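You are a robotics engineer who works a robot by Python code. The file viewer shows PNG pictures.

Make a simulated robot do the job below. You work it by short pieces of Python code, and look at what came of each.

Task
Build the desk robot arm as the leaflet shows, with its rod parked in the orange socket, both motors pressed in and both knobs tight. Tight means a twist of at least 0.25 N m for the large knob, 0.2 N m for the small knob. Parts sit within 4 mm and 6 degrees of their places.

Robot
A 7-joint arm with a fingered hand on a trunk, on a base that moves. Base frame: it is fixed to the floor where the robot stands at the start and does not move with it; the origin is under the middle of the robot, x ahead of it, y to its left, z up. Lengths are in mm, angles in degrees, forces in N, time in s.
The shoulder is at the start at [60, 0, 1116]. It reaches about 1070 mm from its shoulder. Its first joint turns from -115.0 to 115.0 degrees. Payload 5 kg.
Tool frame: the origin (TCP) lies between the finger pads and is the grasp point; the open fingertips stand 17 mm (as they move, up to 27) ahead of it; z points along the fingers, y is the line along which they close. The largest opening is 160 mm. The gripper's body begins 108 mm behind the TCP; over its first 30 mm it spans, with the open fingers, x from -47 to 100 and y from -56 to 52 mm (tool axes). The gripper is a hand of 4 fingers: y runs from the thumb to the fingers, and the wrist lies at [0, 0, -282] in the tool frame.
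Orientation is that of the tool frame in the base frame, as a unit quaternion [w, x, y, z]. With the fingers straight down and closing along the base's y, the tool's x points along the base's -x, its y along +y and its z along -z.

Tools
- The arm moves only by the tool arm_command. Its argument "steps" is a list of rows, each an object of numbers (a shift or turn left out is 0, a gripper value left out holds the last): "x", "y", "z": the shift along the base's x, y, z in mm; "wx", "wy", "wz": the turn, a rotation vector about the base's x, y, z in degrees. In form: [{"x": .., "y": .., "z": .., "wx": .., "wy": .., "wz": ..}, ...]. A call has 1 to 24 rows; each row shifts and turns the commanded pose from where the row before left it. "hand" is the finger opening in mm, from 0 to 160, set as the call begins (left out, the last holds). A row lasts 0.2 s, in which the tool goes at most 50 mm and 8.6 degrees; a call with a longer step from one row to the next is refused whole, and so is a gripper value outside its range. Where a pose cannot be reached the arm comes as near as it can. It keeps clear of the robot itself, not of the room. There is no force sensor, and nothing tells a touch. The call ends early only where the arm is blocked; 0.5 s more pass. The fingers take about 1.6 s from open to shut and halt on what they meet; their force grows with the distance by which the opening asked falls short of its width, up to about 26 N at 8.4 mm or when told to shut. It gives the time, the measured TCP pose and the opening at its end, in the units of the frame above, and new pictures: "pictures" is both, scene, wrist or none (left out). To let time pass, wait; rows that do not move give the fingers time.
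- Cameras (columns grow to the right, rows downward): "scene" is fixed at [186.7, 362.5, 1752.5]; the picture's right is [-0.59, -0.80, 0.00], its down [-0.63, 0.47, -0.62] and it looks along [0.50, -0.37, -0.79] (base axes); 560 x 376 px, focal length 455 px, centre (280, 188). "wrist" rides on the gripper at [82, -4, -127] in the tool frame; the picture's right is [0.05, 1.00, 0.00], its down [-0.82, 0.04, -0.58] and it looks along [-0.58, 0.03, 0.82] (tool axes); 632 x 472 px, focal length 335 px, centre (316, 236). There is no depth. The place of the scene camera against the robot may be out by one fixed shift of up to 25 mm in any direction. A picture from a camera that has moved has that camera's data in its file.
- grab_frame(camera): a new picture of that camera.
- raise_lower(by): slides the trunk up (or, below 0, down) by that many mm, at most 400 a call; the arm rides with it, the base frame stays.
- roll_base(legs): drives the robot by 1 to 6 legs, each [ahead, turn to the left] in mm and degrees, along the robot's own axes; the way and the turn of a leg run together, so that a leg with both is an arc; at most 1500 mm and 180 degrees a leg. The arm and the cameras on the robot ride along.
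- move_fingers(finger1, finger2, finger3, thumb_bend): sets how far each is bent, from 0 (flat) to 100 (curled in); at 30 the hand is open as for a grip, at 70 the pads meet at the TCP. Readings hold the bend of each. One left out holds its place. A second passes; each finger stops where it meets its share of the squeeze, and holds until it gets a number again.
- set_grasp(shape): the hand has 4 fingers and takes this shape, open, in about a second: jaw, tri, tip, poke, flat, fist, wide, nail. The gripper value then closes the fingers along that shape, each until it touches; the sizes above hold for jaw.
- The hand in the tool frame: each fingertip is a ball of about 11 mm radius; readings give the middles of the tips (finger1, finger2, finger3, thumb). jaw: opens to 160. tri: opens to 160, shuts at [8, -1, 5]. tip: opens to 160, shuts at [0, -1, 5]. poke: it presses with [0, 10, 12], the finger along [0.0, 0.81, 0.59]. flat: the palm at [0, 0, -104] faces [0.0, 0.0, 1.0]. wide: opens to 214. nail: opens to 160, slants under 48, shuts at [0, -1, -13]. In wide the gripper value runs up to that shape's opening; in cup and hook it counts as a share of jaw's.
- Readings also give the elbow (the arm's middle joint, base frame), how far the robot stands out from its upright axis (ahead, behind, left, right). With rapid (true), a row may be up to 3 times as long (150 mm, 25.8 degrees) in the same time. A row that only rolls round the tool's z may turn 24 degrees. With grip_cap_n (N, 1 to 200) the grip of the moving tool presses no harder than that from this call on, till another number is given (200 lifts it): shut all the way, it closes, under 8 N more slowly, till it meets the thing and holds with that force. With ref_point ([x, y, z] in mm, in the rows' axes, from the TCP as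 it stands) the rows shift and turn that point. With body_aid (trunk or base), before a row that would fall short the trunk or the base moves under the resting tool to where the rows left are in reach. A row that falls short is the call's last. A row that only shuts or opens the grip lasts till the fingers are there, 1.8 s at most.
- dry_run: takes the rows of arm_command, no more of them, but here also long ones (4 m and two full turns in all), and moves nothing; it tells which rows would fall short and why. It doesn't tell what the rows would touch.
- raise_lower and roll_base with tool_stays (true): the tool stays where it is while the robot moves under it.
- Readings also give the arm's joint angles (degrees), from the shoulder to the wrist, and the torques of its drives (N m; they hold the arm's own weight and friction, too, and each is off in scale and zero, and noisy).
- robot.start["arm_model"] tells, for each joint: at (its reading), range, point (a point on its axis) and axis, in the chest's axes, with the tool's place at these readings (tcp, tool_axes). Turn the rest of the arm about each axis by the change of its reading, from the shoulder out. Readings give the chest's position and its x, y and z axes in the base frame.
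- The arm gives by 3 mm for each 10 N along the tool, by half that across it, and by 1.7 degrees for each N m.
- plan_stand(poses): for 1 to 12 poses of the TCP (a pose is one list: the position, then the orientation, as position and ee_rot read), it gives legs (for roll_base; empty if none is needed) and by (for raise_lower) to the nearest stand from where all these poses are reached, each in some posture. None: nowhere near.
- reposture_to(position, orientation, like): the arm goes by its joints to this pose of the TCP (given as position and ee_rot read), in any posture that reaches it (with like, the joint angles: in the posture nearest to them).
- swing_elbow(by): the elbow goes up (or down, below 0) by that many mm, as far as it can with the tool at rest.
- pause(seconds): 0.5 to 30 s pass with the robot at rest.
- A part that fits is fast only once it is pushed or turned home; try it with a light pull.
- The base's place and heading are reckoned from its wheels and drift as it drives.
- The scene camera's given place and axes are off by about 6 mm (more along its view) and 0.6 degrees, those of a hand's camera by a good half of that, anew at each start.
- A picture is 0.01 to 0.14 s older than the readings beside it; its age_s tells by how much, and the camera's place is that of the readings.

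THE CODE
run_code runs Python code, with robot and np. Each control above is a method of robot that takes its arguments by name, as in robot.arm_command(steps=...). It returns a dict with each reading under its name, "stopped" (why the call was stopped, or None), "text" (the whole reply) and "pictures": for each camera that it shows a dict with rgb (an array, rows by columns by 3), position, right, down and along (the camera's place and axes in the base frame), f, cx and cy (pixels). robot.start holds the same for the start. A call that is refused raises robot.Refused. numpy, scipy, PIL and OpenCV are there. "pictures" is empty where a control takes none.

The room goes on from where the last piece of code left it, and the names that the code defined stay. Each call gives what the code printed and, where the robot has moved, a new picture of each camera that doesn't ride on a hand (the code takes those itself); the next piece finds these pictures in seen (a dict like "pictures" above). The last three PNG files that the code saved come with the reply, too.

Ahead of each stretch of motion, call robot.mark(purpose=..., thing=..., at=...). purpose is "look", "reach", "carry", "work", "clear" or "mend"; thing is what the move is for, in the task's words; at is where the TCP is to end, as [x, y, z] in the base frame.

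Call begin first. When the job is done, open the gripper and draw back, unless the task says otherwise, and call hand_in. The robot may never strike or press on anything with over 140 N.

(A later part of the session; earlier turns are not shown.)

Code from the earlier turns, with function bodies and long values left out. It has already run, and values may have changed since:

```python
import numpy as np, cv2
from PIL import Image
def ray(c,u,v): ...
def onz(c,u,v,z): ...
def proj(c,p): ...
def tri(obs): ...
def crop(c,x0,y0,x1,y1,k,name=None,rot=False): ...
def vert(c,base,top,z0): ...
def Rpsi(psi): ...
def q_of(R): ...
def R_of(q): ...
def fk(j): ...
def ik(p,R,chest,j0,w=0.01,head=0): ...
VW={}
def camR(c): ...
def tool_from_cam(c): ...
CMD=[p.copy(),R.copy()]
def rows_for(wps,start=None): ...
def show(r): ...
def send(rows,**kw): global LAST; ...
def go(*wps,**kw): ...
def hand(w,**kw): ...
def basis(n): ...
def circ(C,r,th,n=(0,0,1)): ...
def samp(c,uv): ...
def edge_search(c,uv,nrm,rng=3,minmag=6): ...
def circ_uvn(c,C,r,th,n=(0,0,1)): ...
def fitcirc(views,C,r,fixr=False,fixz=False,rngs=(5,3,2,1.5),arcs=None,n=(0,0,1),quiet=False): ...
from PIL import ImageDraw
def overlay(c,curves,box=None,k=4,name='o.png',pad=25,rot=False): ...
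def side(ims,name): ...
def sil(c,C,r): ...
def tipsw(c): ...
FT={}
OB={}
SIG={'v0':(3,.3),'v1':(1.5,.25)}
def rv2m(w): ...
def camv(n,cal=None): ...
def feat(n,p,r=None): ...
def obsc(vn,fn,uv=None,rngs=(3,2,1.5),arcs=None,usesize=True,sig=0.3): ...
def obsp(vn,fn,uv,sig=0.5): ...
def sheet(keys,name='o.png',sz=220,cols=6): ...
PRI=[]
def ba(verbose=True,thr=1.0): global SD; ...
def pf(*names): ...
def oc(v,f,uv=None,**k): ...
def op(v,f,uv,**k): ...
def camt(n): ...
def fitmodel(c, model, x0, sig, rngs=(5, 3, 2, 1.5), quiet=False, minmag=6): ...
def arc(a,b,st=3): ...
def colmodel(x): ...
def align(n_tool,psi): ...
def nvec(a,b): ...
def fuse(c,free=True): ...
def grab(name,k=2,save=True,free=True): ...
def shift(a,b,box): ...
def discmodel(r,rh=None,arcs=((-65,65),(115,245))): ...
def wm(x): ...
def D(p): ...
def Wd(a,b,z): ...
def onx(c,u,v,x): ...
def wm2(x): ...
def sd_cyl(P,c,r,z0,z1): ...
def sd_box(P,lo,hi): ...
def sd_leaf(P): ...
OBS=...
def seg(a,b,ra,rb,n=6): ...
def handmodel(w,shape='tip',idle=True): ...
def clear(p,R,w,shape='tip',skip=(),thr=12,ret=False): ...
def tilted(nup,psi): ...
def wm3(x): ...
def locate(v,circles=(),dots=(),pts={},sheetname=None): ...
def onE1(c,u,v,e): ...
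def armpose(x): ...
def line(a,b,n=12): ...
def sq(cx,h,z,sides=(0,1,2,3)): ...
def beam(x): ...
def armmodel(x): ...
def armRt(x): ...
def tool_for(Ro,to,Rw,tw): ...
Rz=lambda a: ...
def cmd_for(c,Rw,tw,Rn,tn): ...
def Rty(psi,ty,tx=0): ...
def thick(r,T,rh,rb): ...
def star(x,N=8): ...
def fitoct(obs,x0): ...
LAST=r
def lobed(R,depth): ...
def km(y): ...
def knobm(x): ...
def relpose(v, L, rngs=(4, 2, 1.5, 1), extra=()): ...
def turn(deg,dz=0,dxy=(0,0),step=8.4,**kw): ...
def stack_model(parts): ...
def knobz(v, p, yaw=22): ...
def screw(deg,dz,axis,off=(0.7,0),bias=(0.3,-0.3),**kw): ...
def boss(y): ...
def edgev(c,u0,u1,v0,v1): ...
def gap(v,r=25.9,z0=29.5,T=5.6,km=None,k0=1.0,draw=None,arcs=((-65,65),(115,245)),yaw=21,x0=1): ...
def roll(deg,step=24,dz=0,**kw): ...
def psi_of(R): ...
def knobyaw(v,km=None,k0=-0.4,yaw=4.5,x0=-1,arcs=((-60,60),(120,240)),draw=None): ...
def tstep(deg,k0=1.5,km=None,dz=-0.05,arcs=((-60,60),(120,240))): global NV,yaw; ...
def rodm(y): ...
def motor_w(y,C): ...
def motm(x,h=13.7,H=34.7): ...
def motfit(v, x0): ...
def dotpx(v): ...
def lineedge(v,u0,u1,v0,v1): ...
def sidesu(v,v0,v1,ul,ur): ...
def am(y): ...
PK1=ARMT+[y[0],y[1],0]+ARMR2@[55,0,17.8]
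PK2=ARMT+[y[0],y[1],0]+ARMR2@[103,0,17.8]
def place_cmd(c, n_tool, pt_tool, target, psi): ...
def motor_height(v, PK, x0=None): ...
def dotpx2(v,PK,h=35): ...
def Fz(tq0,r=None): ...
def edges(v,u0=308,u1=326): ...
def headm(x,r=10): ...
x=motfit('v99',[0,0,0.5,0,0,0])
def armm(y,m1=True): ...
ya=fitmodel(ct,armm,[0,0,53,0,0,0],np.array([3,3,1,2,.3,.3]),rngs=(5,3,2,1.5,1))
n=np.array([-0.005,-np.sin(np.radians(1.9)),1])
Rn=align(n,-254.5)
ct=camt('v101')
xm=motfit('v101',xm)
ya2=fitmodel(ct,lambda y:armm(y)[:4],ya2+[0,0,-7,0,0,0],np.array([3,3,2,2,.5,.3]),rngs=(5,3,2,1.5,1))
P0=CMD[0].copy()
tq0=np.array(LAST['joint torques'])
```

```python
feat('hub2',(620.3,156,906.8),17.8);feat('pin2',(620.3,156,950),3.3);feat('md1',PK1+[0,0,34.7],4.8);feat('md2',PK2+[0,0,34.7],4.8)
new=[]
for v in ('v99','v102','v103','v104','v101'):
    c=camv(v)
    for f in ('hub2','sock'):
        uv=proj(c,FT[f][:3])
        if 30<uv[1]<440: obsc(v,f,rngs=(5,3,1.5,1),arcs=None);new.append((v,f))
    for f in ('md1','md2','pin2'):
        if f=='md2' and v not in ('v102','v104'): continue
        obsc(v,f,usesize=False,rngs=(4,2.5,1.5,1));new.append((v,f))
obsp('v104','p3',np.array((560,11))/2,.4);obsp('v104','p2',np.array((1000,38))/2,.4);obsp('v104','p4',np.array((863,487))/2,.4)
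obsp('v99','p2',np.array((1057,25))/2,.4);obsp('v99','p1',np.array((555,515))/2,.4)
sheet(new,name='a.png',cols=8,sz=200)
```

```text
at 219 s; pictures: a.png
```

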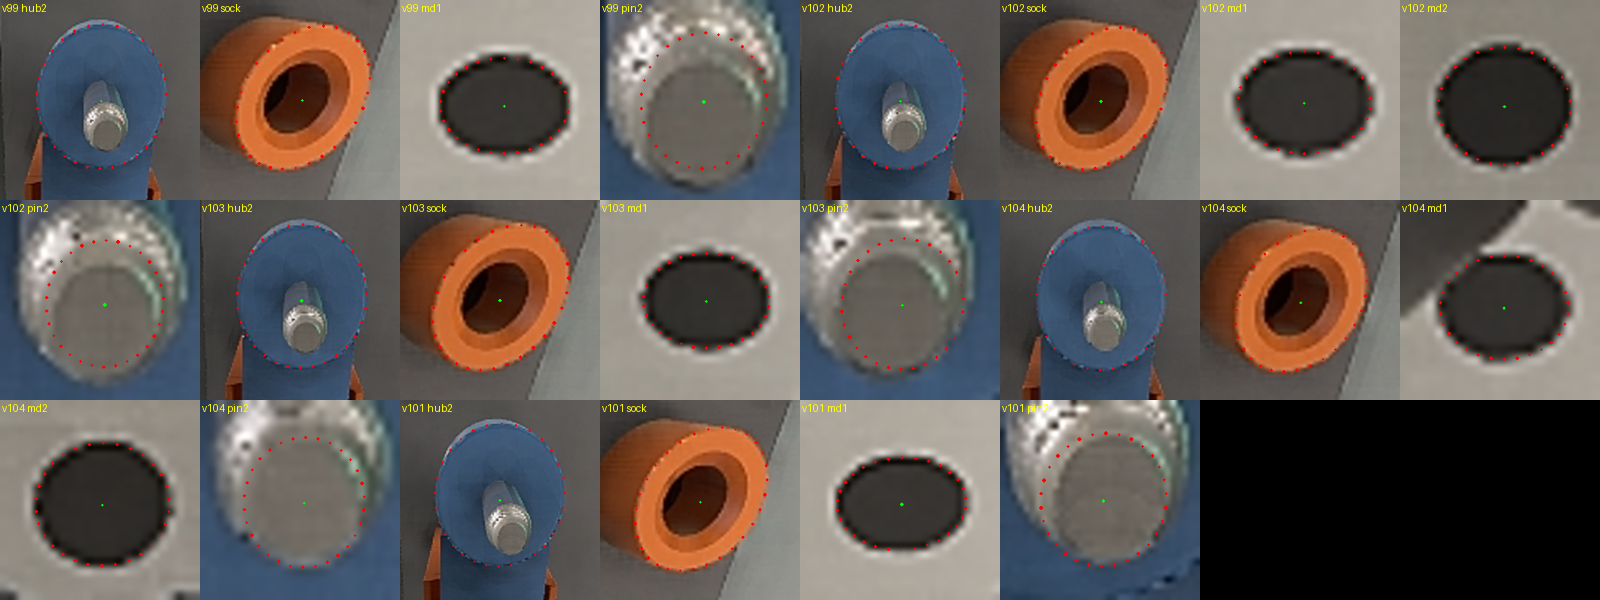

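```python
for v in ('v99','v102','v103','v104','v101'): OB.pop((v,'pin2'),None)
SIG['v103']=(1.0,.3);SIG['v101']=(.8,.2)
ba(True)
for f in ('hub2','md1','md2','sock','bS','wS','yel'): print(f,FT[f],D(FT[f][:3]),SD[f] if f in SD else None)
HUB=FT['hub2'][:3].copy();hd=D(HUB)
OBS.pop('m2',None)
OBS['mots']=lambda P:np.minimum(sd_box(P,(626,27,896),(654,55,932)),sd_box(P,(626,75,896),(654,103,932)))
OBS['rod']=lambda P:np.minimum(sd_cyl(P,(687,-258.5),6,800,947),sd_cyl(P,(687.5,-256.5),11,922,947))
bS=FT['bS'][:3]
for psi in (-300,-285,-270,-254.5,-240,-225,-210,-195,-180,-165,-150,-135):
    a=clear(bS+[0,0,1.5],Rpsi(psi),44,'nail',skip=('bS','pegs','desk','tray'),thr=20,ret=True)
    b=clear(HUB+[0,0,5.5],Rpsi(psi),54,'nail',skip=('arm',),thr=20,ret=True)
    print(psi,a[:3],'|',b[:2])
```

```text
cost 224.7 nobs 207 cam [-0.24 -2.07  0.53 -0.35 -0.06  0.08  0.05  0.  ] +- [0.24 0.24 0.31 0.04 0.04 0.05 0.08 1.  ]
S [16.41  5.42 -4.55 -0.06  0.23 -0.71]
hub2 [620.47 155.79 912.85  17.31] [639.53 -15.68 912.85] [0.45 0.68 4.95 0.51]
md1 [592.61 256.79 933.03   4.8 ] [639.68  89.08 933.03] [ 0.7   1.92  2.38 20.  ]
md2 [605.53 210.07 934.96   4.8 ] [639.65  40.61 934.96] [ 1.04  2.78  5.84 20.  ]
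sock [509.38 125.73 833.68  14.82] [524.46 -14.97 833.68] [0.19 0.18 0.26 0.07]
bS [652.58 -17.97 813.61  18.  ] [ 624.04 -191.71  813.61] [0.17 0.17 0.24 0.06]
wS [ 684.55 -133.45  815.67   21.92] [ 623.99 -311.54  815.67] [0.29 0.29 0.36 0.14]
yel [831.1  300.2  815.54  16.  ] [881.1   67.18 815.54] [ 0.45  0.41  0.79 20.  ]
-300 [(-4.6, 'th', 'rod'), (3.4, 'th', 'rodH'), (12.7, 'th', 'holder')] | [(9.2, 'f2', 'mots')]
-285 [(6.0, 'th', 'rod'), (7.7, 'th', 'holder'), (10.9, 'th', 'rodH')] | [(19.3, 'f2', 'mots')]
-270 [(6.0, 'th', 'holder'), (13.3, 'palm', 'rod')] | []
-254.5 [(5.4, 'th', 'holder'), (12.7, 'palm', 'rod')] | []
-240 [(3.1, 'cam', 'rod'), (6.0, 'th', 'holder'), (18.3, 'palm', 'rod')] | []
-225 [(-18.9, 'cam', 'rod'), (7.5, 'th', 'holder')] | [(18.0, 'th', 'mots')]
-210 [(-18.8, 'cam', 'rod'), (10.8, 'th', 'holder')] | [(7.6, 'th', 'mots')]
-195 [(-11.1, 'cam', 'rod'), (4.9, 'f1', 'wS'), (16.7, 'th', 'holder')] | [(-3.8, 'th', 'mots')]
-180 [(-2.9, 'f1', 'wS'), (11.1, 'cam', 'rod'), (18.2, 'palm', 'rod')] | [(-14.6, 'th', 'mots')]
-165 [(-0.6, 'f1', 'wS'), (1.0, 'f3', 'wS'), (12.6, 'palm', 'rod')] | [(-14.6, 'th', 'mots')]
-150 [(-4.5, 'f1', 'rod'), (-2.9, 'f3', 'wS'), (0.5, 'f1', 'rodH')] | [(-14.6, 'th', 'mots')]
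-135 [(-10.5, 'f1', 'rod'), (-4.5, 'f1', 'rodH'), (2.9, 'f3', 'wS')] | [(-3.8, 'th', 'mots')]
at 219 s; pictures: none, as the robot has not moved
```

```python
PRI.append(lambda F:[(F['hub2'][2]-906.8)/.3,(F['md1'][2]-931.5)/.3,(F['md2'][2]-931.5)/.3]);ba(False)
for f in ('hub2','md1','md2'): print(f,FT[f],D(FT[f][:3]))
HUB=FT['hub2'][:3].copy();bS=FT['bS'][:3].copy();PB=-262
print(Rpsi(PB).T@(Wd(687.5,-256.5,945)-bS))
robot.mark(purpose='reach',thing='small brass washer',at=[float(bS[0]),float(bS[1]),815])
LAST=robot.set_grasp(shape='nail')
go((Wd(632,-40,992),-256,45),(Wd(624,-130,965),-260,45),(bS+[0,0,75],PB,45),(bS+[0,0,36],PB,30),hand=44)
c=grab('v105')
c=locate('v105',circles=('bS',),sheetname='a.png');print(c['p']-bS)
```

```text
hub2 [619.98 156.57 906.82  17.93] [639.27 -14.81 906.82]
md1 [592.2  257.98 931.51   4.8 ] [639.6   90.34 931.51]
md2 [604.9  211.73 931.51   4.8 ] [639.48  42.38 931.51]
[  55.95  -71.37 -131.4 ]
t 222.8 pos [652.4, -17.9, 848.4] psi 98.0 zaxis [ 0.17 -0.15] open 46.6 stopped None
  j [-31.8, 34.8, -39.8, 118.7, 23.8, 44.9, 128.7] tq [0.09, -19.97, -6.18, -6.42, -0.05, -0.26, -0.04]
  tips [[30.7, 119.9, -11.6], [-0.2, 31.0, -11.1], [-30.1, 124.4, -15.5], [-0.3, -35.7, -11.2]] bend [4.0, 64.0, 2.0, 50.0]
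view v105 cam-cmd [ 0.75  0.99 -1.24] rd-cmd [-0.18  0.07 -1.2 ] rot [-0.2   0.13  0.01] cmd [652.58 -17.97 849.6 ]
v105 res {'bS': [-0.0, 0.0]} tcp-cmd [ 0.22  0.44 -0.62]
[ 0.22  0.44 35.38]
at 223 s; pictures: scene, w_v105.png, a.png
```

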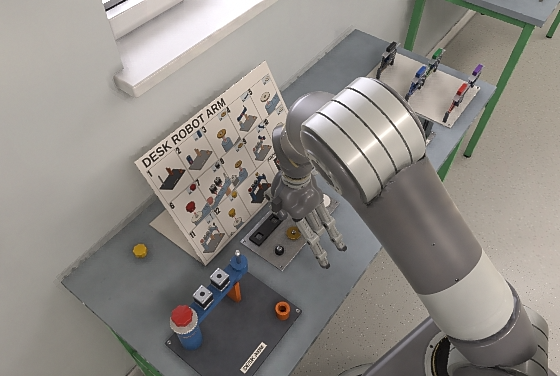

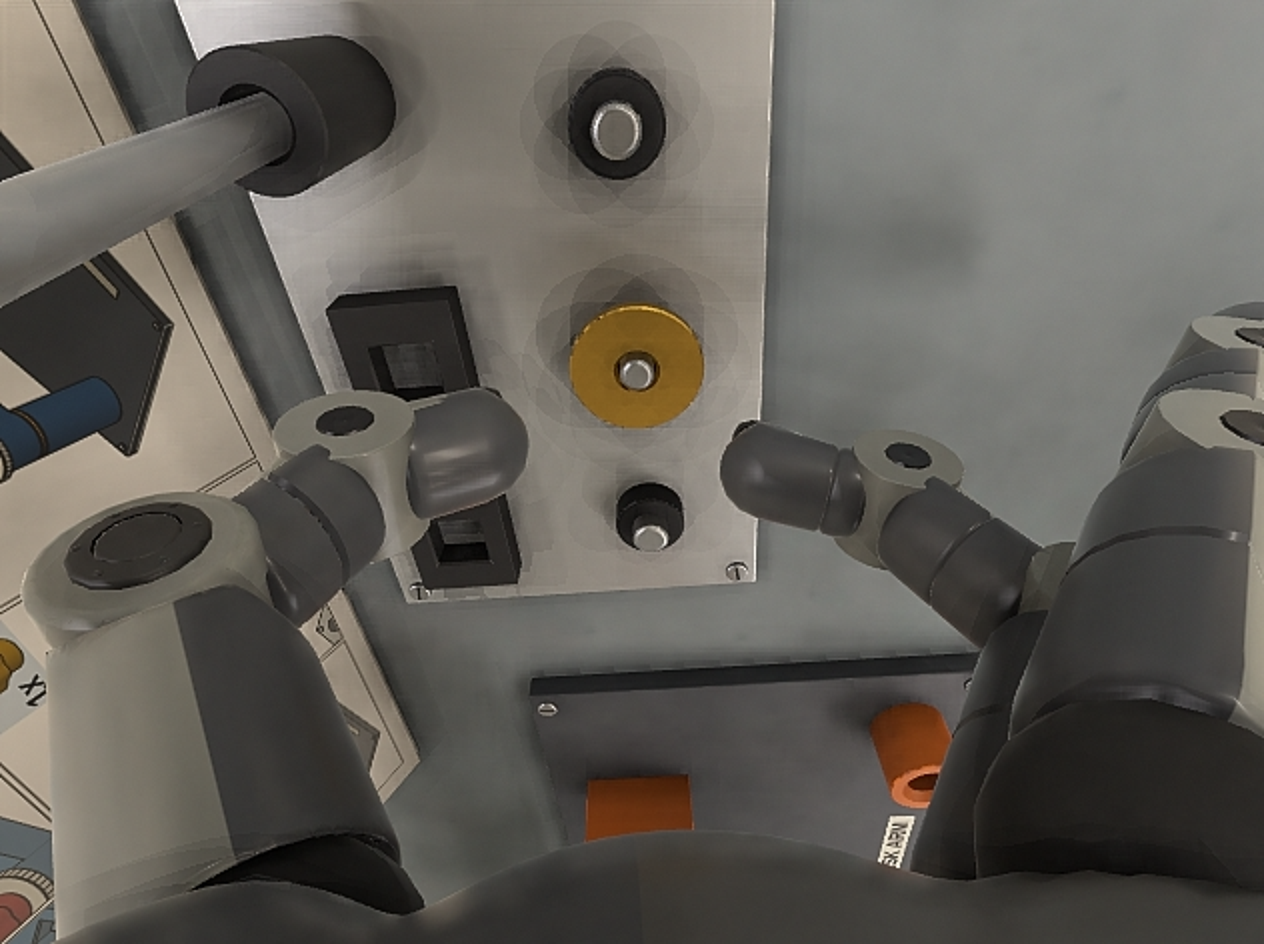

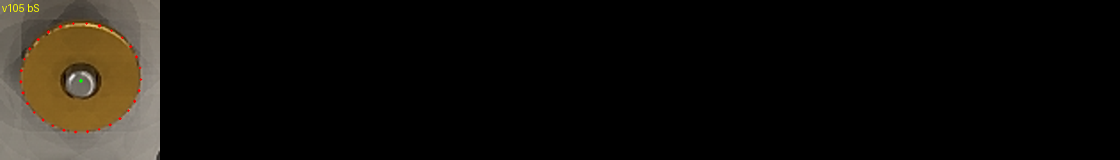

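```python
R=Rpsi(PB);Pg=bS+R@np.array([0,1.0,0])+[0,0,1.5]-np.array([.22,.44,-.62])
go((Pg+[0,0,10],None,26),(Pg,None,5))
c=grab('v106',free=False,save=False)
xd=fitcirc([camt('v106')],[0,-1,1.5],18,fixr=True,rngs=(4,2,1.5,1),arcs=[((-60,60),(120,240))])
crop(c,200,130,440,310,5,'a.png')
```

```text
t 223.8 pos [651.7, -16.9, 813.6] psi 98.0 zaxis [ 0.17 -0.15] open 42.4 stopped None
  j [-29.1, 38.3, -36.4, 118.9, 28.9, 40.7, 126.6] tq [0.43, -21.26, -5.63, -5.9, -0.04, -0.26, -0.07]
  tips [[30.7, 119.9, -11.6], [0.8, 32.0, -11.6], [-30.5, 124.7, -15.3], [0.2, -33.8, -13.2]] bend [4.0, 63.0, 2.0, 50.0]
view v106 cam-cmd [-0.42  1.87 -2.15] rd-cmd [ 0.33  1.65 -2.12] rot [-0.15 -0.06 -0.  ] cmd [651.37 -18.55 815.72]
circle [ 0.72 -1.26  1.68 18.  ] med res 0.11 n 76
at 224 s; pictures: scene, a.png
```

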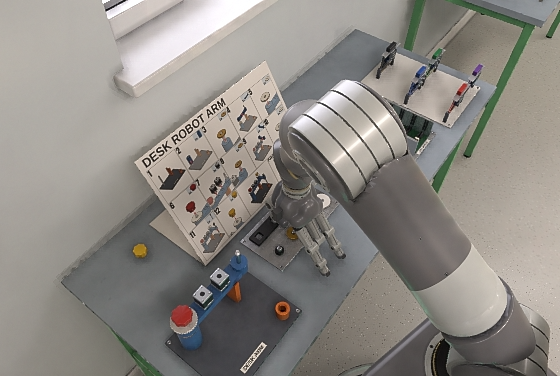

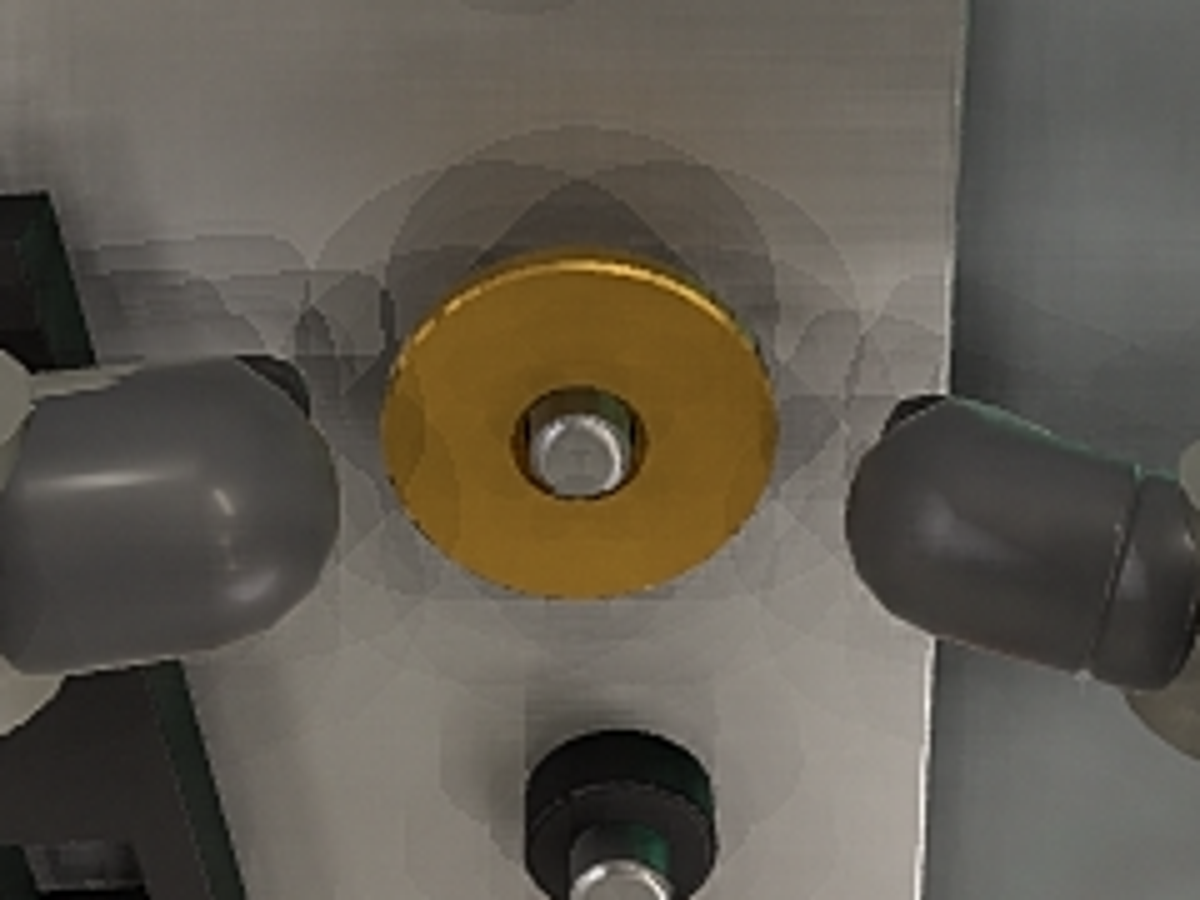

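```python
for v in VW:
    t=VW[v].get('tips')
    if t is not None and t[1][2]<-3: print(v,t[1],t[3],'w %.1f'%(t[1][1]-t[3][1]-22),VW[v]['cmd'][0])
ct=camt('v106')
for nm,uv in (('th',(200+308/5,130+400/5)),('f',(200+890/5,130+415/5))):
    o,d=ray(ct,*uv);print(nm,[np.round(o+d*(z-o[2])/d[2],1) for z in (0,2,4,6,8)])
```

```text
v18 [ 0.1 37.4 -9. ] [ -0.3 -39.5 -10.4] w 54.9 [658.  49. 876.]
v19 [ 0.1 37.4 -9. ] [  0.4 -38.5 -10.5] w 53.9 [664.65  52.15 830.76]
v20 [ 0.1 37.4 -9. ] [  0.4 -37.9 -10.5] w 53.3 [659.92  48.19 813.48]
v21 [-0.1 27.1 -9.8] [ -0.1 -31.7 -13.8] w 36.8 [659.92  48.19 813.48]
v22 [-0.1 27.1 -9.8] [ -0.1 -31.7 -13.8] w 36.8 [656.06  47.12 825.48]
v23 [-0.1 27.1 -9.8] [ -0.1 -31.7 -13.8] w 36.8 [577.6 310.3 946. ]
v24 [-0.1 27.1 -9.8] [ -0.1 -31.7 -13.8] w 36.8 [577.98 307.55 921.18]
v25 [-0.1 27.1 -9.8] [  0.5 -31.  -14.6] w 36.1 [577.76 308.7  881.68]
v26 [ 0.  38.3 -5.6] [  0.6 -41.   -7.8] w 57.3 [577.76 308.7  881.68]
v35 [-0.1 38.8 -3.6] [  0.5 -41.3  -5.1] w 58.1 [668.05 -75.63 841.08]
v36 [-0.1 38.8 -3.6] [  0.5 -41.3  -5.1] w 58.1 [668.   -75.36 817.13]
v37 [  0.   30.4 -12.3] [ -0.9 -35.9 -13.4] w 44.3 [668.   -75.36 817.13]
v38 [  0.   30.4 -12.3] [ -0.9 -35.9 -13.4] w 44.3 [668.57 -75.76 833.13]
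v39 [  0.3  29.8 -11.2] [  0.4 -35.9 -14.8] w 43.7 [579.81 308.78 943.2 ]
v40 [  0.3  29.8 -11.2] [ -0.4 -36.  -13.7] w 43.8 [579.51 308.48 914.7 ]
v105 [ -0.2  31.  -11.1] [ -0.3 -35.7 -11.2] w 44.7 [652.58 -17.97 849.6 ]
v106 [  0.8  32.  -11.6] [  0.2 -33.8 -13.2] w 43.8 [651.37 -18.55 815.72]
th [array([  5. , -25.3,   0. ]), array([  3.8, -25.6,   2. ]), array([  2.6, -25.9,   4. ]), array([  1.4, -26.2,   6. ]), array([  0.2, -26.6,   8. ])]
f [array([ 5.9, 26. ,  0. ]), array([ 4.7, 26.5,  2. ]), array([ 3.5, 27. ,  4. ]), array([ 2.3, 27.5,  6. ]), array([ 1.1, 28. ,  8. ])]
at 224 s; pictures: none, as the robot has not moved
```

```python
go((CMD[0]+CMD[1]@np.array([0.5,0,0.4]),None,5))
hand(0,grip_cap_n=5)
c=grab('v107',free=False,save=False)
robot.mark(purpose='carry',thing='small brass washer',at=[float(HUB[0]),float(HUB[1]),912.5])
go((CMD[0]+[0,0,14],None,5))
c=grab('v108',free=False,save=False)
DM=discmodel(18,5.75,arcs=((-60,60),(120,240)))
for v in ('v107','v108'): xd=fitmodel(camt(v),DM,[0.3,-1,1.3,0,0],np.array([3,3,2,5,5]),rngs=(5,3,2,1.5,1))
side([crop(VW['v107'],230,150,410,290,5),overlay(camt('v108'),DM(xd),box=[230,150,410,290],k=5,name=None)],'a.png')
```

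```text
t 224.3 pos [650.6, -19.6, 815.8] psi 98.0 zaxis [ 0.17 -0.15] open 42.4 stopped None
  j [-28.9, 38.3, -36.4, 118.9, 28.9, 40.7, 126.5] tq [0.71, -20.47, -5.32, -6.19, -0.01, -0.11, -0.06]
  tips [[30.7, 119.9, -11.6], [0.8, 32.0, -11.6], [-30.5, 124.7, -15.3], [0.2, -33.8, -13.2]] bend [4.0, 63.0, 2.0, 50.0]
t 225.8 pos [650.7, -19.4, 815.6] psi 98.0 zaxis [ 0.17 -0.15] open 26.8 stopped None
  j [-28.9, 38.4, -36.4, 118.9, 29.0, 40.7, 126.5] tq [0.34, -20.66, -5.77, -5.98, -0.14, -0.21, -0.06]
  tips [[30.7, 113.6, -5.7], [0.1, 23.6, -11.7], [-29.5, 114.8, -7.6], [0.2, -28.1, -14.5]] bend [11.0, 69.0, 10.0, 52.0]
view v107 cam-cmd [-0.73  1.53 -0.79] rd-cmd [-0.74 -0.35  0.28] rot [-0.18 -0.05 -0.12] cmd [651.44 -19.05 815.32]
t 226.8 pos [650.5, -18.3, 828.7] psi 98.0 zaxis [ 0.17 -0.15] open 26.8 stopped None
  j [-30.3, 36.8, -38.0, 119.1, 27.0, 42.3, 127.3] tq [0.19, -19.86, -5.71, -6.52, -0.15, -0.07, 0.0]
  tips [[30.9, 100.5, 2.2], [0.1, 23.6, -11.7], [-30.0, 101.3, 1.9], [0.2, -28.1, -14.5]] bend [23.0, 69.0, 22.0, 52.0]
view v108 cam-cmd [ 0.34  0.71 -0.7 ] rd-cmd [-0.94  0.75 -0.62] rot [-0.18 -0.1  -0.03] cmd [651.44 -19.05 829.32]
fit [-1.16 -1.57  2.1  -1.1  -0.29] med 0.14 n 122
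fit [-1.38 -1.48  2.38 -1.09 -0.28] med 0.14 n 101
at 227 s; pictures: scene, a.png
```

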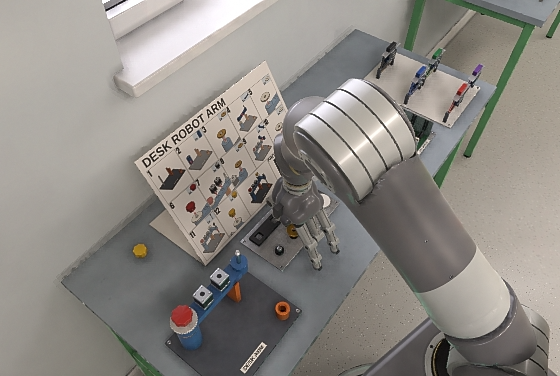

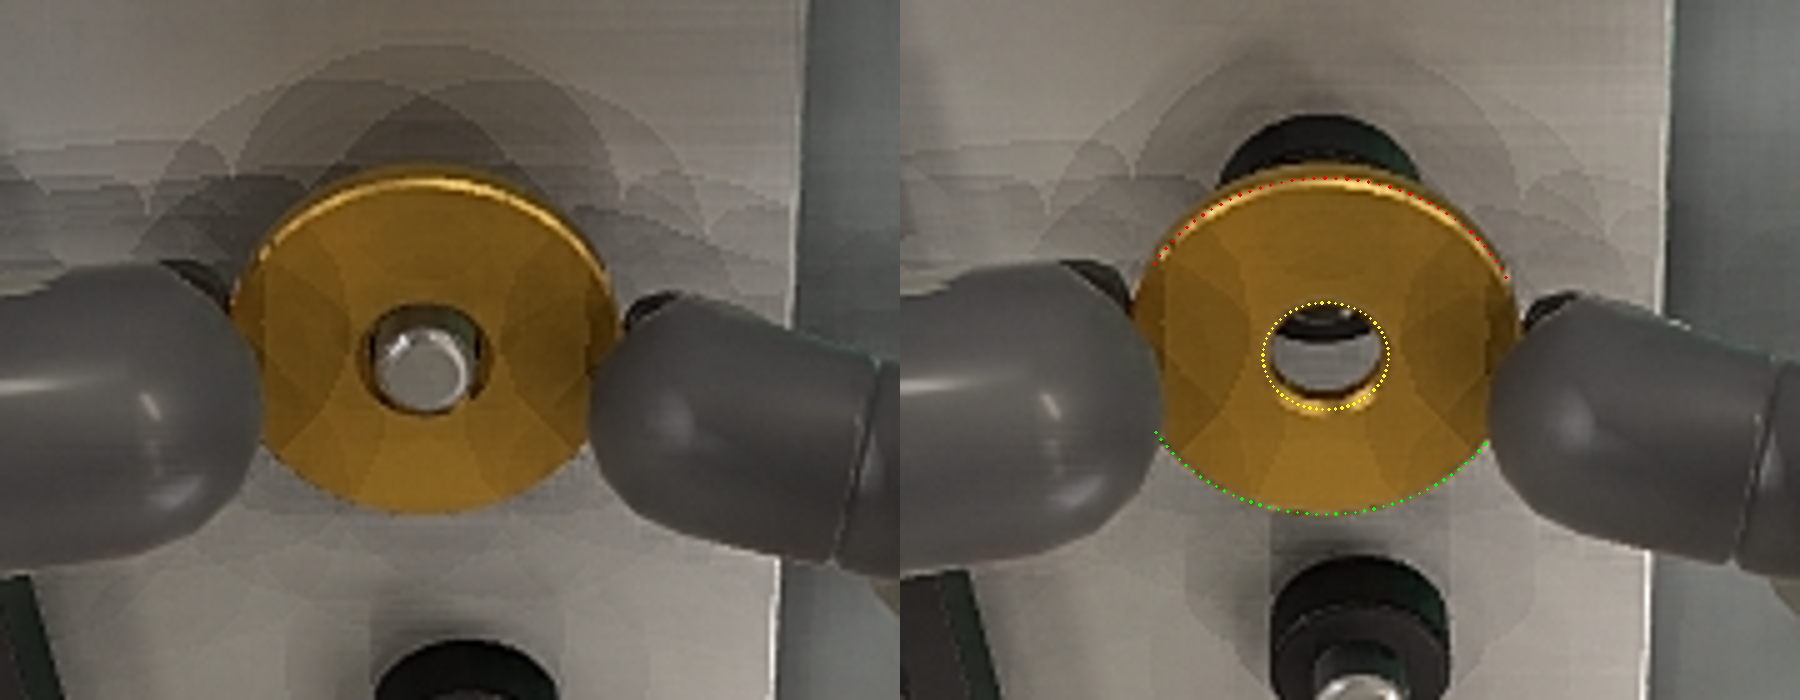

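```python
TM=thick(18,3.6,6.0,5.4)
xd=fitmodel(camt('v108'),TM,[-.6,-1.5,1.3,0,0],np.array([3,3,2,3,3]),rngs=(3,2,1.5,1))
overlay(camt('v108'),TM(xd),box=[260,170,370,270],k=8,name='b.png')
R=Rpsi(PB);Ph=HUB-R@np.array([xd[0],xd[1],0])-[.3,.8,0]
go((CMD[0]+[0,0,30],None,20),(Wd(627,-150,930),None,35),(Wd(633,-80,972),None,35),((Ph[0],Ph[1],974),None,30),((Ph[0],Ph[1],964),None,10))
c=grab('v109',free=False)
c=locate('v109',circles=('sock',),dots=('md1','md2'),sheetname='a.png')
xd2=fitmodel(camt('v109'),TM,xd,np.array([3,3,2,3,3]),rngs=(3,2,1.5,1))
print('hub in tool',c['R'].T@(HUB-c['p']),'pin top',c['R'].T@(HUB+[0,0,43]-c['p']))
```

```text
fit [-1.23 -1.57  1.77  0.32 -0.04] med 0.15 n 104
t 229.6 pos [618.6, 153.9, 961.9] psi 98.0 zaxis [ 0.1  -0.24] open 26.7 stopped None
  j [-61.9, 21.6, -48.6, 116.7, 4.7, 59.0, 158.2] tq [0.89, -16.34, -4.34, -9.16, 0.01, -0.24, -0.06]
  tips [[30.9, 100.5, 2.2], [0.1, 23.6, -11.7], [-30.0, 101.3, 1.9], [0.2, -28.1, -14.5]] bend [23.0, 69.0, 22.0, 52.0]
view v109 cam-cmd [ 1.51  0.63 -0.95] rd-cmd [ 0.3  -0.43 -2.1 ] rot [-0.18  0.    0.01] cmd [618.3  154.33 964.  ]
v109 res {'sock': [0.1, 0.1], 'md1': [-0.0, -0.1], 'md2': [0.0, 0.1]} tcp-cmd [ 0.52  0.57 -1.22]
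fit [-2.67 -1.62  2.47  3.75 -0.19] med 0.11 n 93
hub in tool [-1.68 -1.44 55.95] pin top [-1.53 -1.4  12.95]
at 230 s; pictures: scene, b.png, w_v109.png, a.png
```

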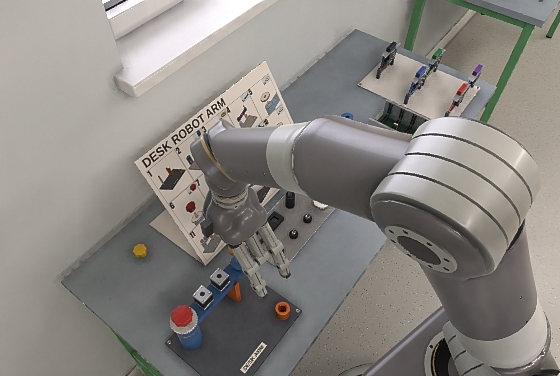

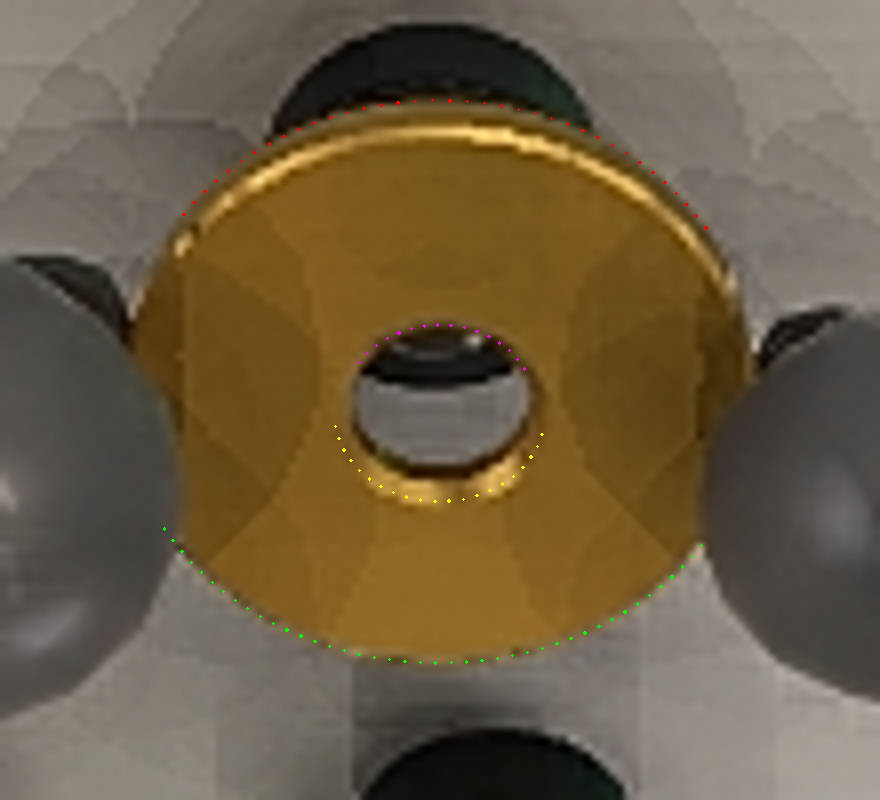

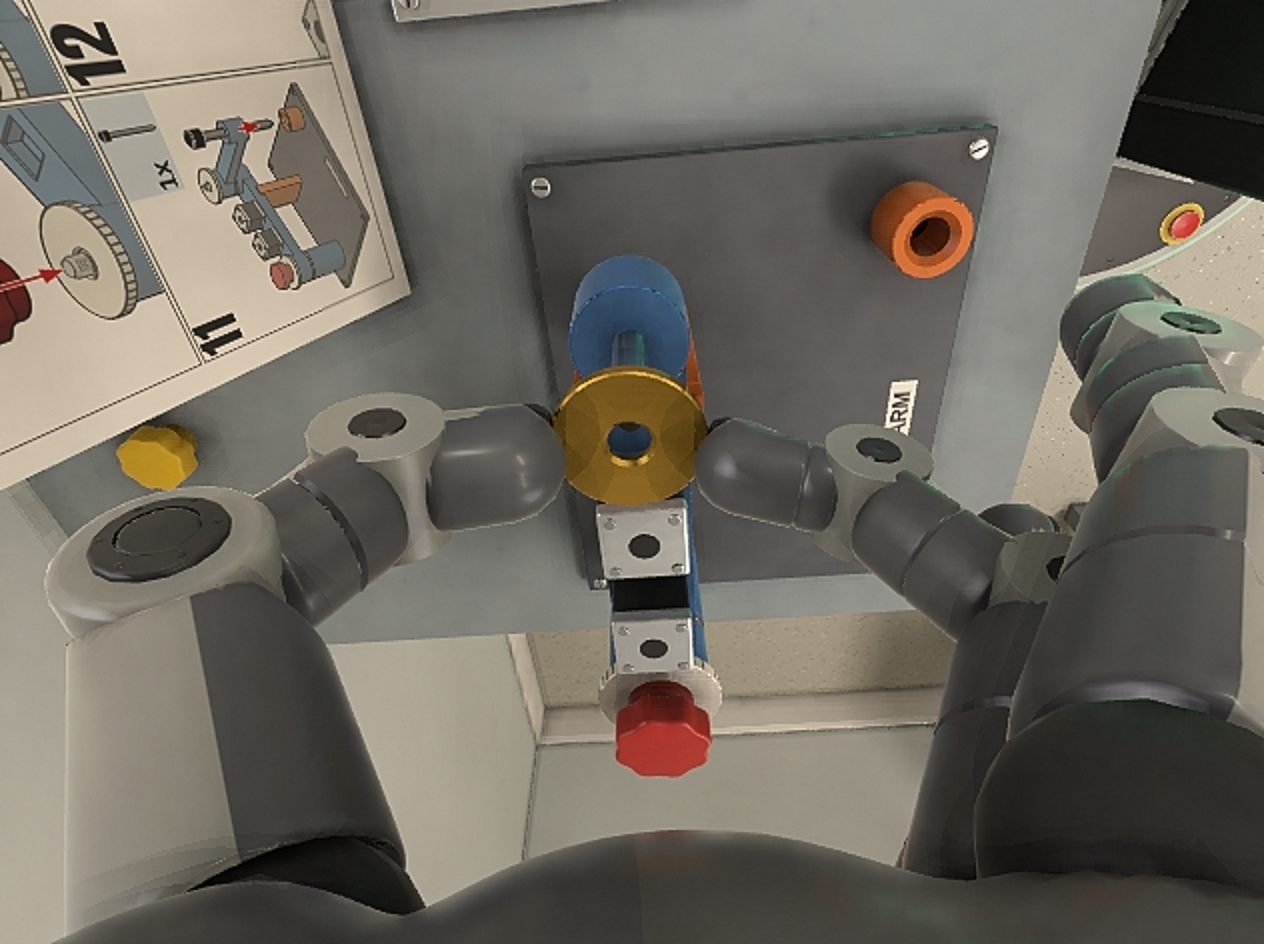

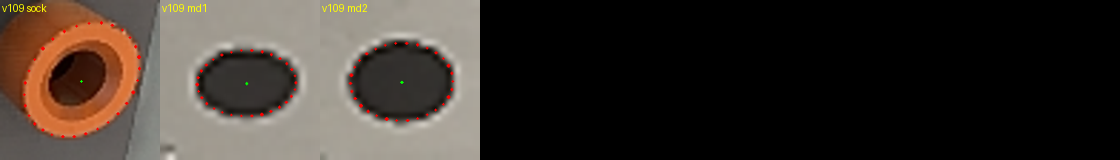

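```python
ct=camt('v109')
xh=fitcirc([ct],[-1.68,-1.44,55.95],17.9,fixr=True,fixz=True,rngs=(3,2,1.5,1),arcs=[((-100,100),)])
xd3=fitmodel(ct,TM,[-2,-1.6,1.8,0,0],np.array([3,3,.5,3,3]),rngs=(3,2,1.5,1))
side([overlay(camt('v108'),TM(xd),box=[260,120,370,270],k=7,name=None),overlay(ct,TM(xd2)+[circ(xh[:3],17.9,arc(-100,100,6))],box=[260,120,370,270],k=7,name=None)],'a.png')
```

```text
circle [-2.36 -1.63 55.95 17.9 ] med res 0.21 n 47
fit [ -8.7   -1.35  13.13 -18.28   1.89] med 0.33 n 83
at 230 s; pictures: a.png
```

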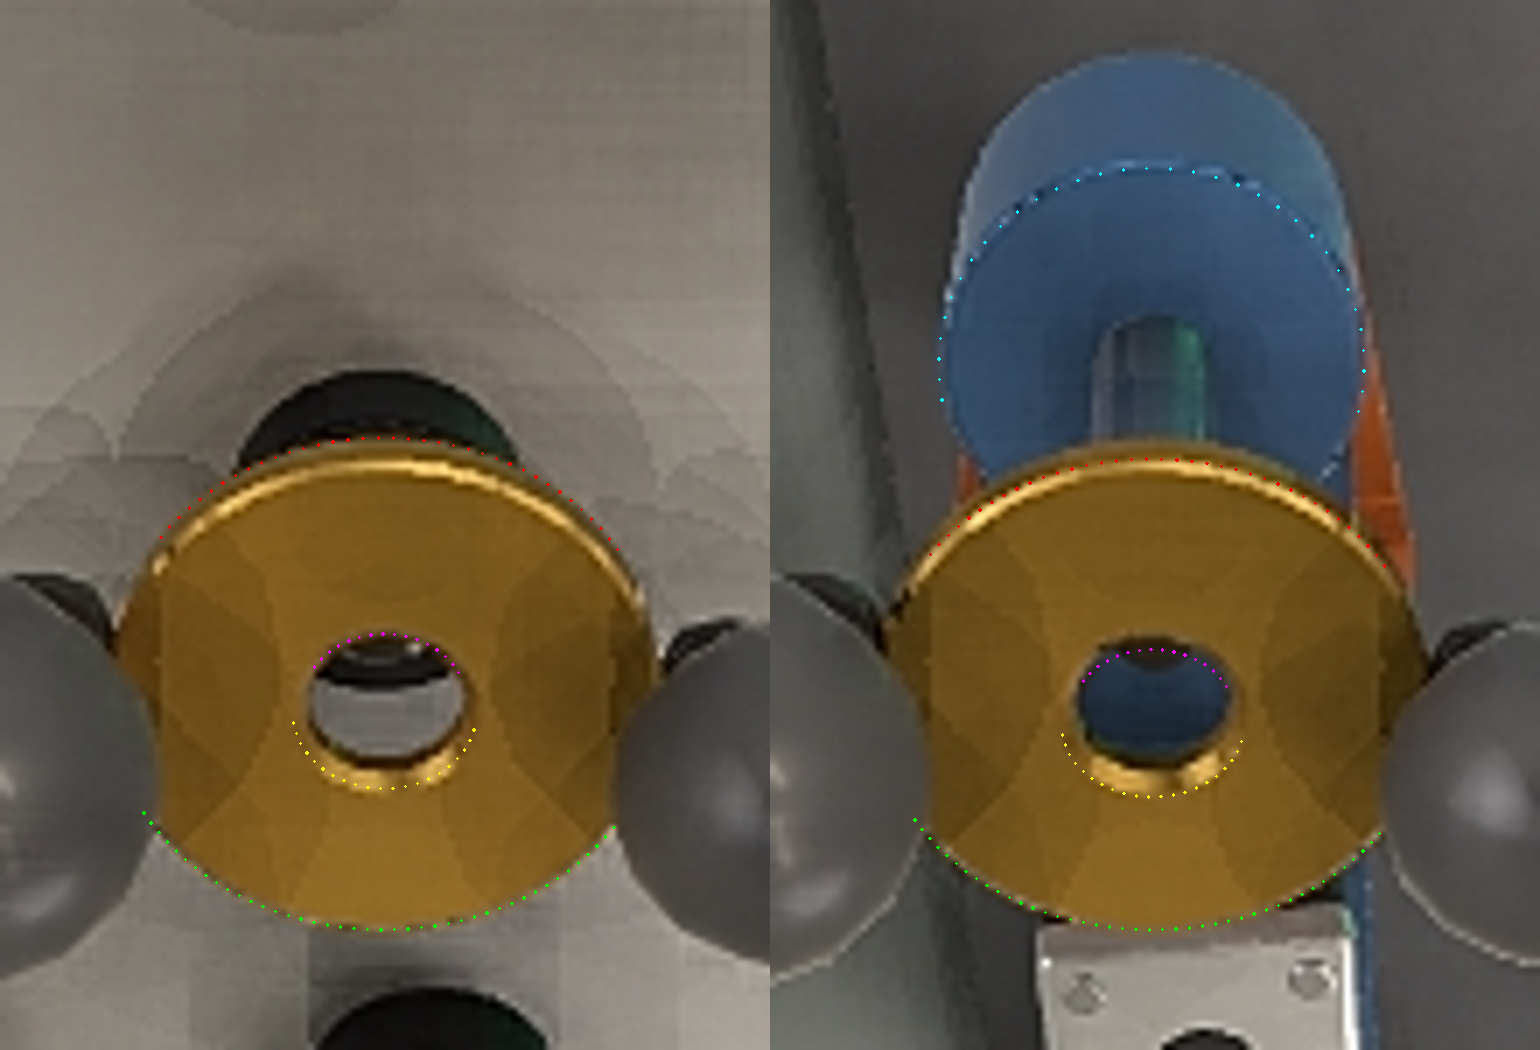

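```python
print(proj(ct,np.array([-1.6-3.5,-1.45,13])),proj(ct,np.array([-1.6-4,-1.45,14])))
P0=CMD[0]+CMD[1]@np.array([-0.5,0.1,0])
go((P0+[0,0,-5],None,5),(P0+[0,0,-27],None,4.5))
c=grab('v110',free=False,save=False)
crop(c,230,120,410,290,6,'a.png')
```

```text
[314.76 216.08] [314.7  215.87]
t 231.5 pos [616.8, 154.8, 935.3] psi 98.0 zaxis [ 0.17 -0.15] open 26.2 stopped None
  j [-60.2, 24.1, -46.7, 118.1, 8.8, 55.2, 157.0] tq [0.99, -15.85, -4.27, -8.16, -0.12, 0.02, -0.02]
  tips [[30.9, 100.5, 2.2], [0.4, 21.8, -12.1], [-30.0, 99.5, 1.5], [0.2, -28.1, -14.5]] bend [23.0, 70.0, 23.0, 52.0]
view v110 cam-cmd [0.15 0.84 0.97] rd-cmd [-1.33 -0.01 -1.7 ] rot [-0.15 -0.11 -0.08] cmd [618.13 154.81 937.  ]
at 231 s; pictures: scene, a.png
```

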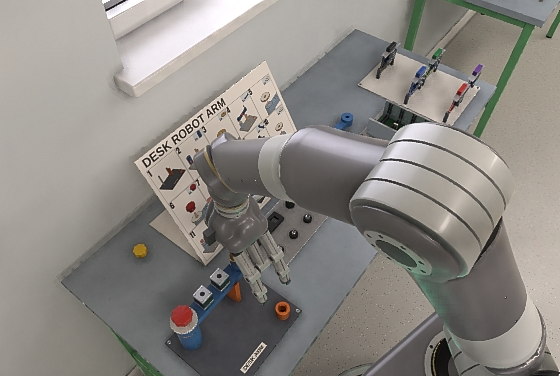

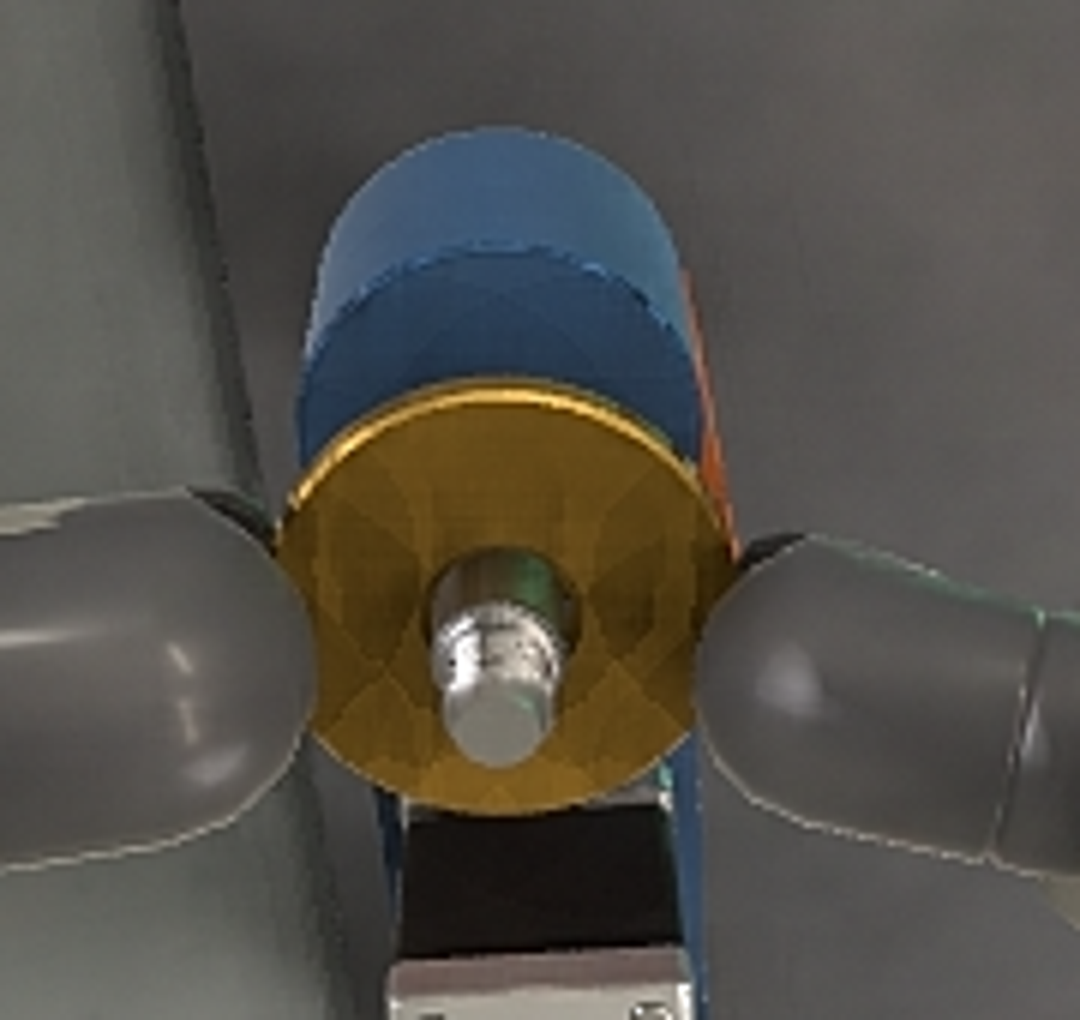

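```python
P0=CMD[0].copy()
go(((P0[0],P0[1],919),None,6),((P0[0],P0[1],913.6),None,2.7))
c=grab('v111',free=False,save=False)
robot.mark(purpose='clear',thing='small brass washer',at=[float(P0[0]),float(P0[1]),985])
hand(48,grip_cap_n=200)
go(((P0[0],P0[1],950),None,20),((P0[0]+2,P0[1]-6,990),None,40))
c=grab('v112',free=False,save=False)
side([crop(VW[v],230,100,410,290,4) for v in ('v111','v112')],'a.png')
A=FT['foreA'][:3];B=FT['foreB'][:3];M=(A+B)/2;ims=[]
for v in VW:
    try: c=camv(v)
    except Exception as e: continue
    dz=(M-c['position'])@c['along']
    if dz<20 or dz>700: continue
    uv=proj(c,M);H,W=c['rgb'].shape[:2]
    if 10<uv[0]<W-10 and 10<uv[1]<H-10:
        s=int(c['f']*90/dz);im=crop(c,int(uv[0]-s),int(uv[1]-s),int(uv[0]+s),int(uv[1]+s),4).resize((500,500))
        ImageDraw.Draw(im).text((2,2),'%s %.0f'%(v,dz),fill='yellow');ims.append(im)
o=Image.new('RGB',(500*4,500*((len(ims)+3)//4)))
for i,im in enumerate(ims): o.paste(im,(500*(i%4),500*(i//4)))
o.save('b.png')
```

```text
t 232.8 pos [617.4, 155.6, 912.4] psi 98.0 zaxis [ 0.1  -0.24] open 25.7 stopped None
  j [-58.5, 26.6, -44.9, 118.8, 12.5, 52.2, 155.7] tq [0.47, -16.87, -4.72, -8.25, 0.08, -0.28, -0.07]
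  tips [[30.9, 100.5, 2.2], [0.4, 21.8, -12.1], [-30.0, 99.5, 1.5], [0.2, -28.1, -14.5]] bend [23.0, 70.0, 23.0, 52.0]
view v111 cam-cmd [ 1.01  0.57 -0.18] rd-cmd [-0.73  0.79 -1.2 ] rot [-0.13  0.04 -0.07] cmd [618.13 154.81 913.6 ]
t 234.3 pos [617.4, 155.7, 912.3] psi 98.0 zaxis [ 0.17 -0.15] open 48.6 stopped None
  j [-58.5, 26.6, -44.9, 118.8, 12.5, 52.2, 155.7] tq [0.18, -17.38, -4.99, -7.85, -0.04, -0.2, -0.03]
  tips [[29.6, 124.0, -14.2], [0.0, 33.7, -12.3], [-29.8, 123.6, -13.6], [-0.3, -36.9, -13.8]] bend [2.0, 62.0, 2.0, 45.0]
t 235.6 pos [620.1, 149.5, 988.8] psi 98.0 zaxis [ 0.17 -0.15] open 48.7 stopped None
  j [-63.3, 18.7, -50.5, 115.6, 0.8, 62.6, 158.7] tq [0.66, -14.44, -4.08, -9.45, -0.08, -0.08, -0.04]
  tips [[29.6, 124.0, -14.4], [0.0, 33.7, -12.3], [-30.1, 121.6, -12.5], [-0.3, -36.9, -13.8]] bend [2.0, 62.0, 3.0, 45.0]
view v112 cam-cmd [-0.14  1.16 -0.21] rd-cmd [-0.03  0.69 -1.2 ] rot [-0.05 -0.15 -0.1 ] cmd [620.13 148.81 990.  ]
at 236 s; pictures: scene, a.png, b.png
```

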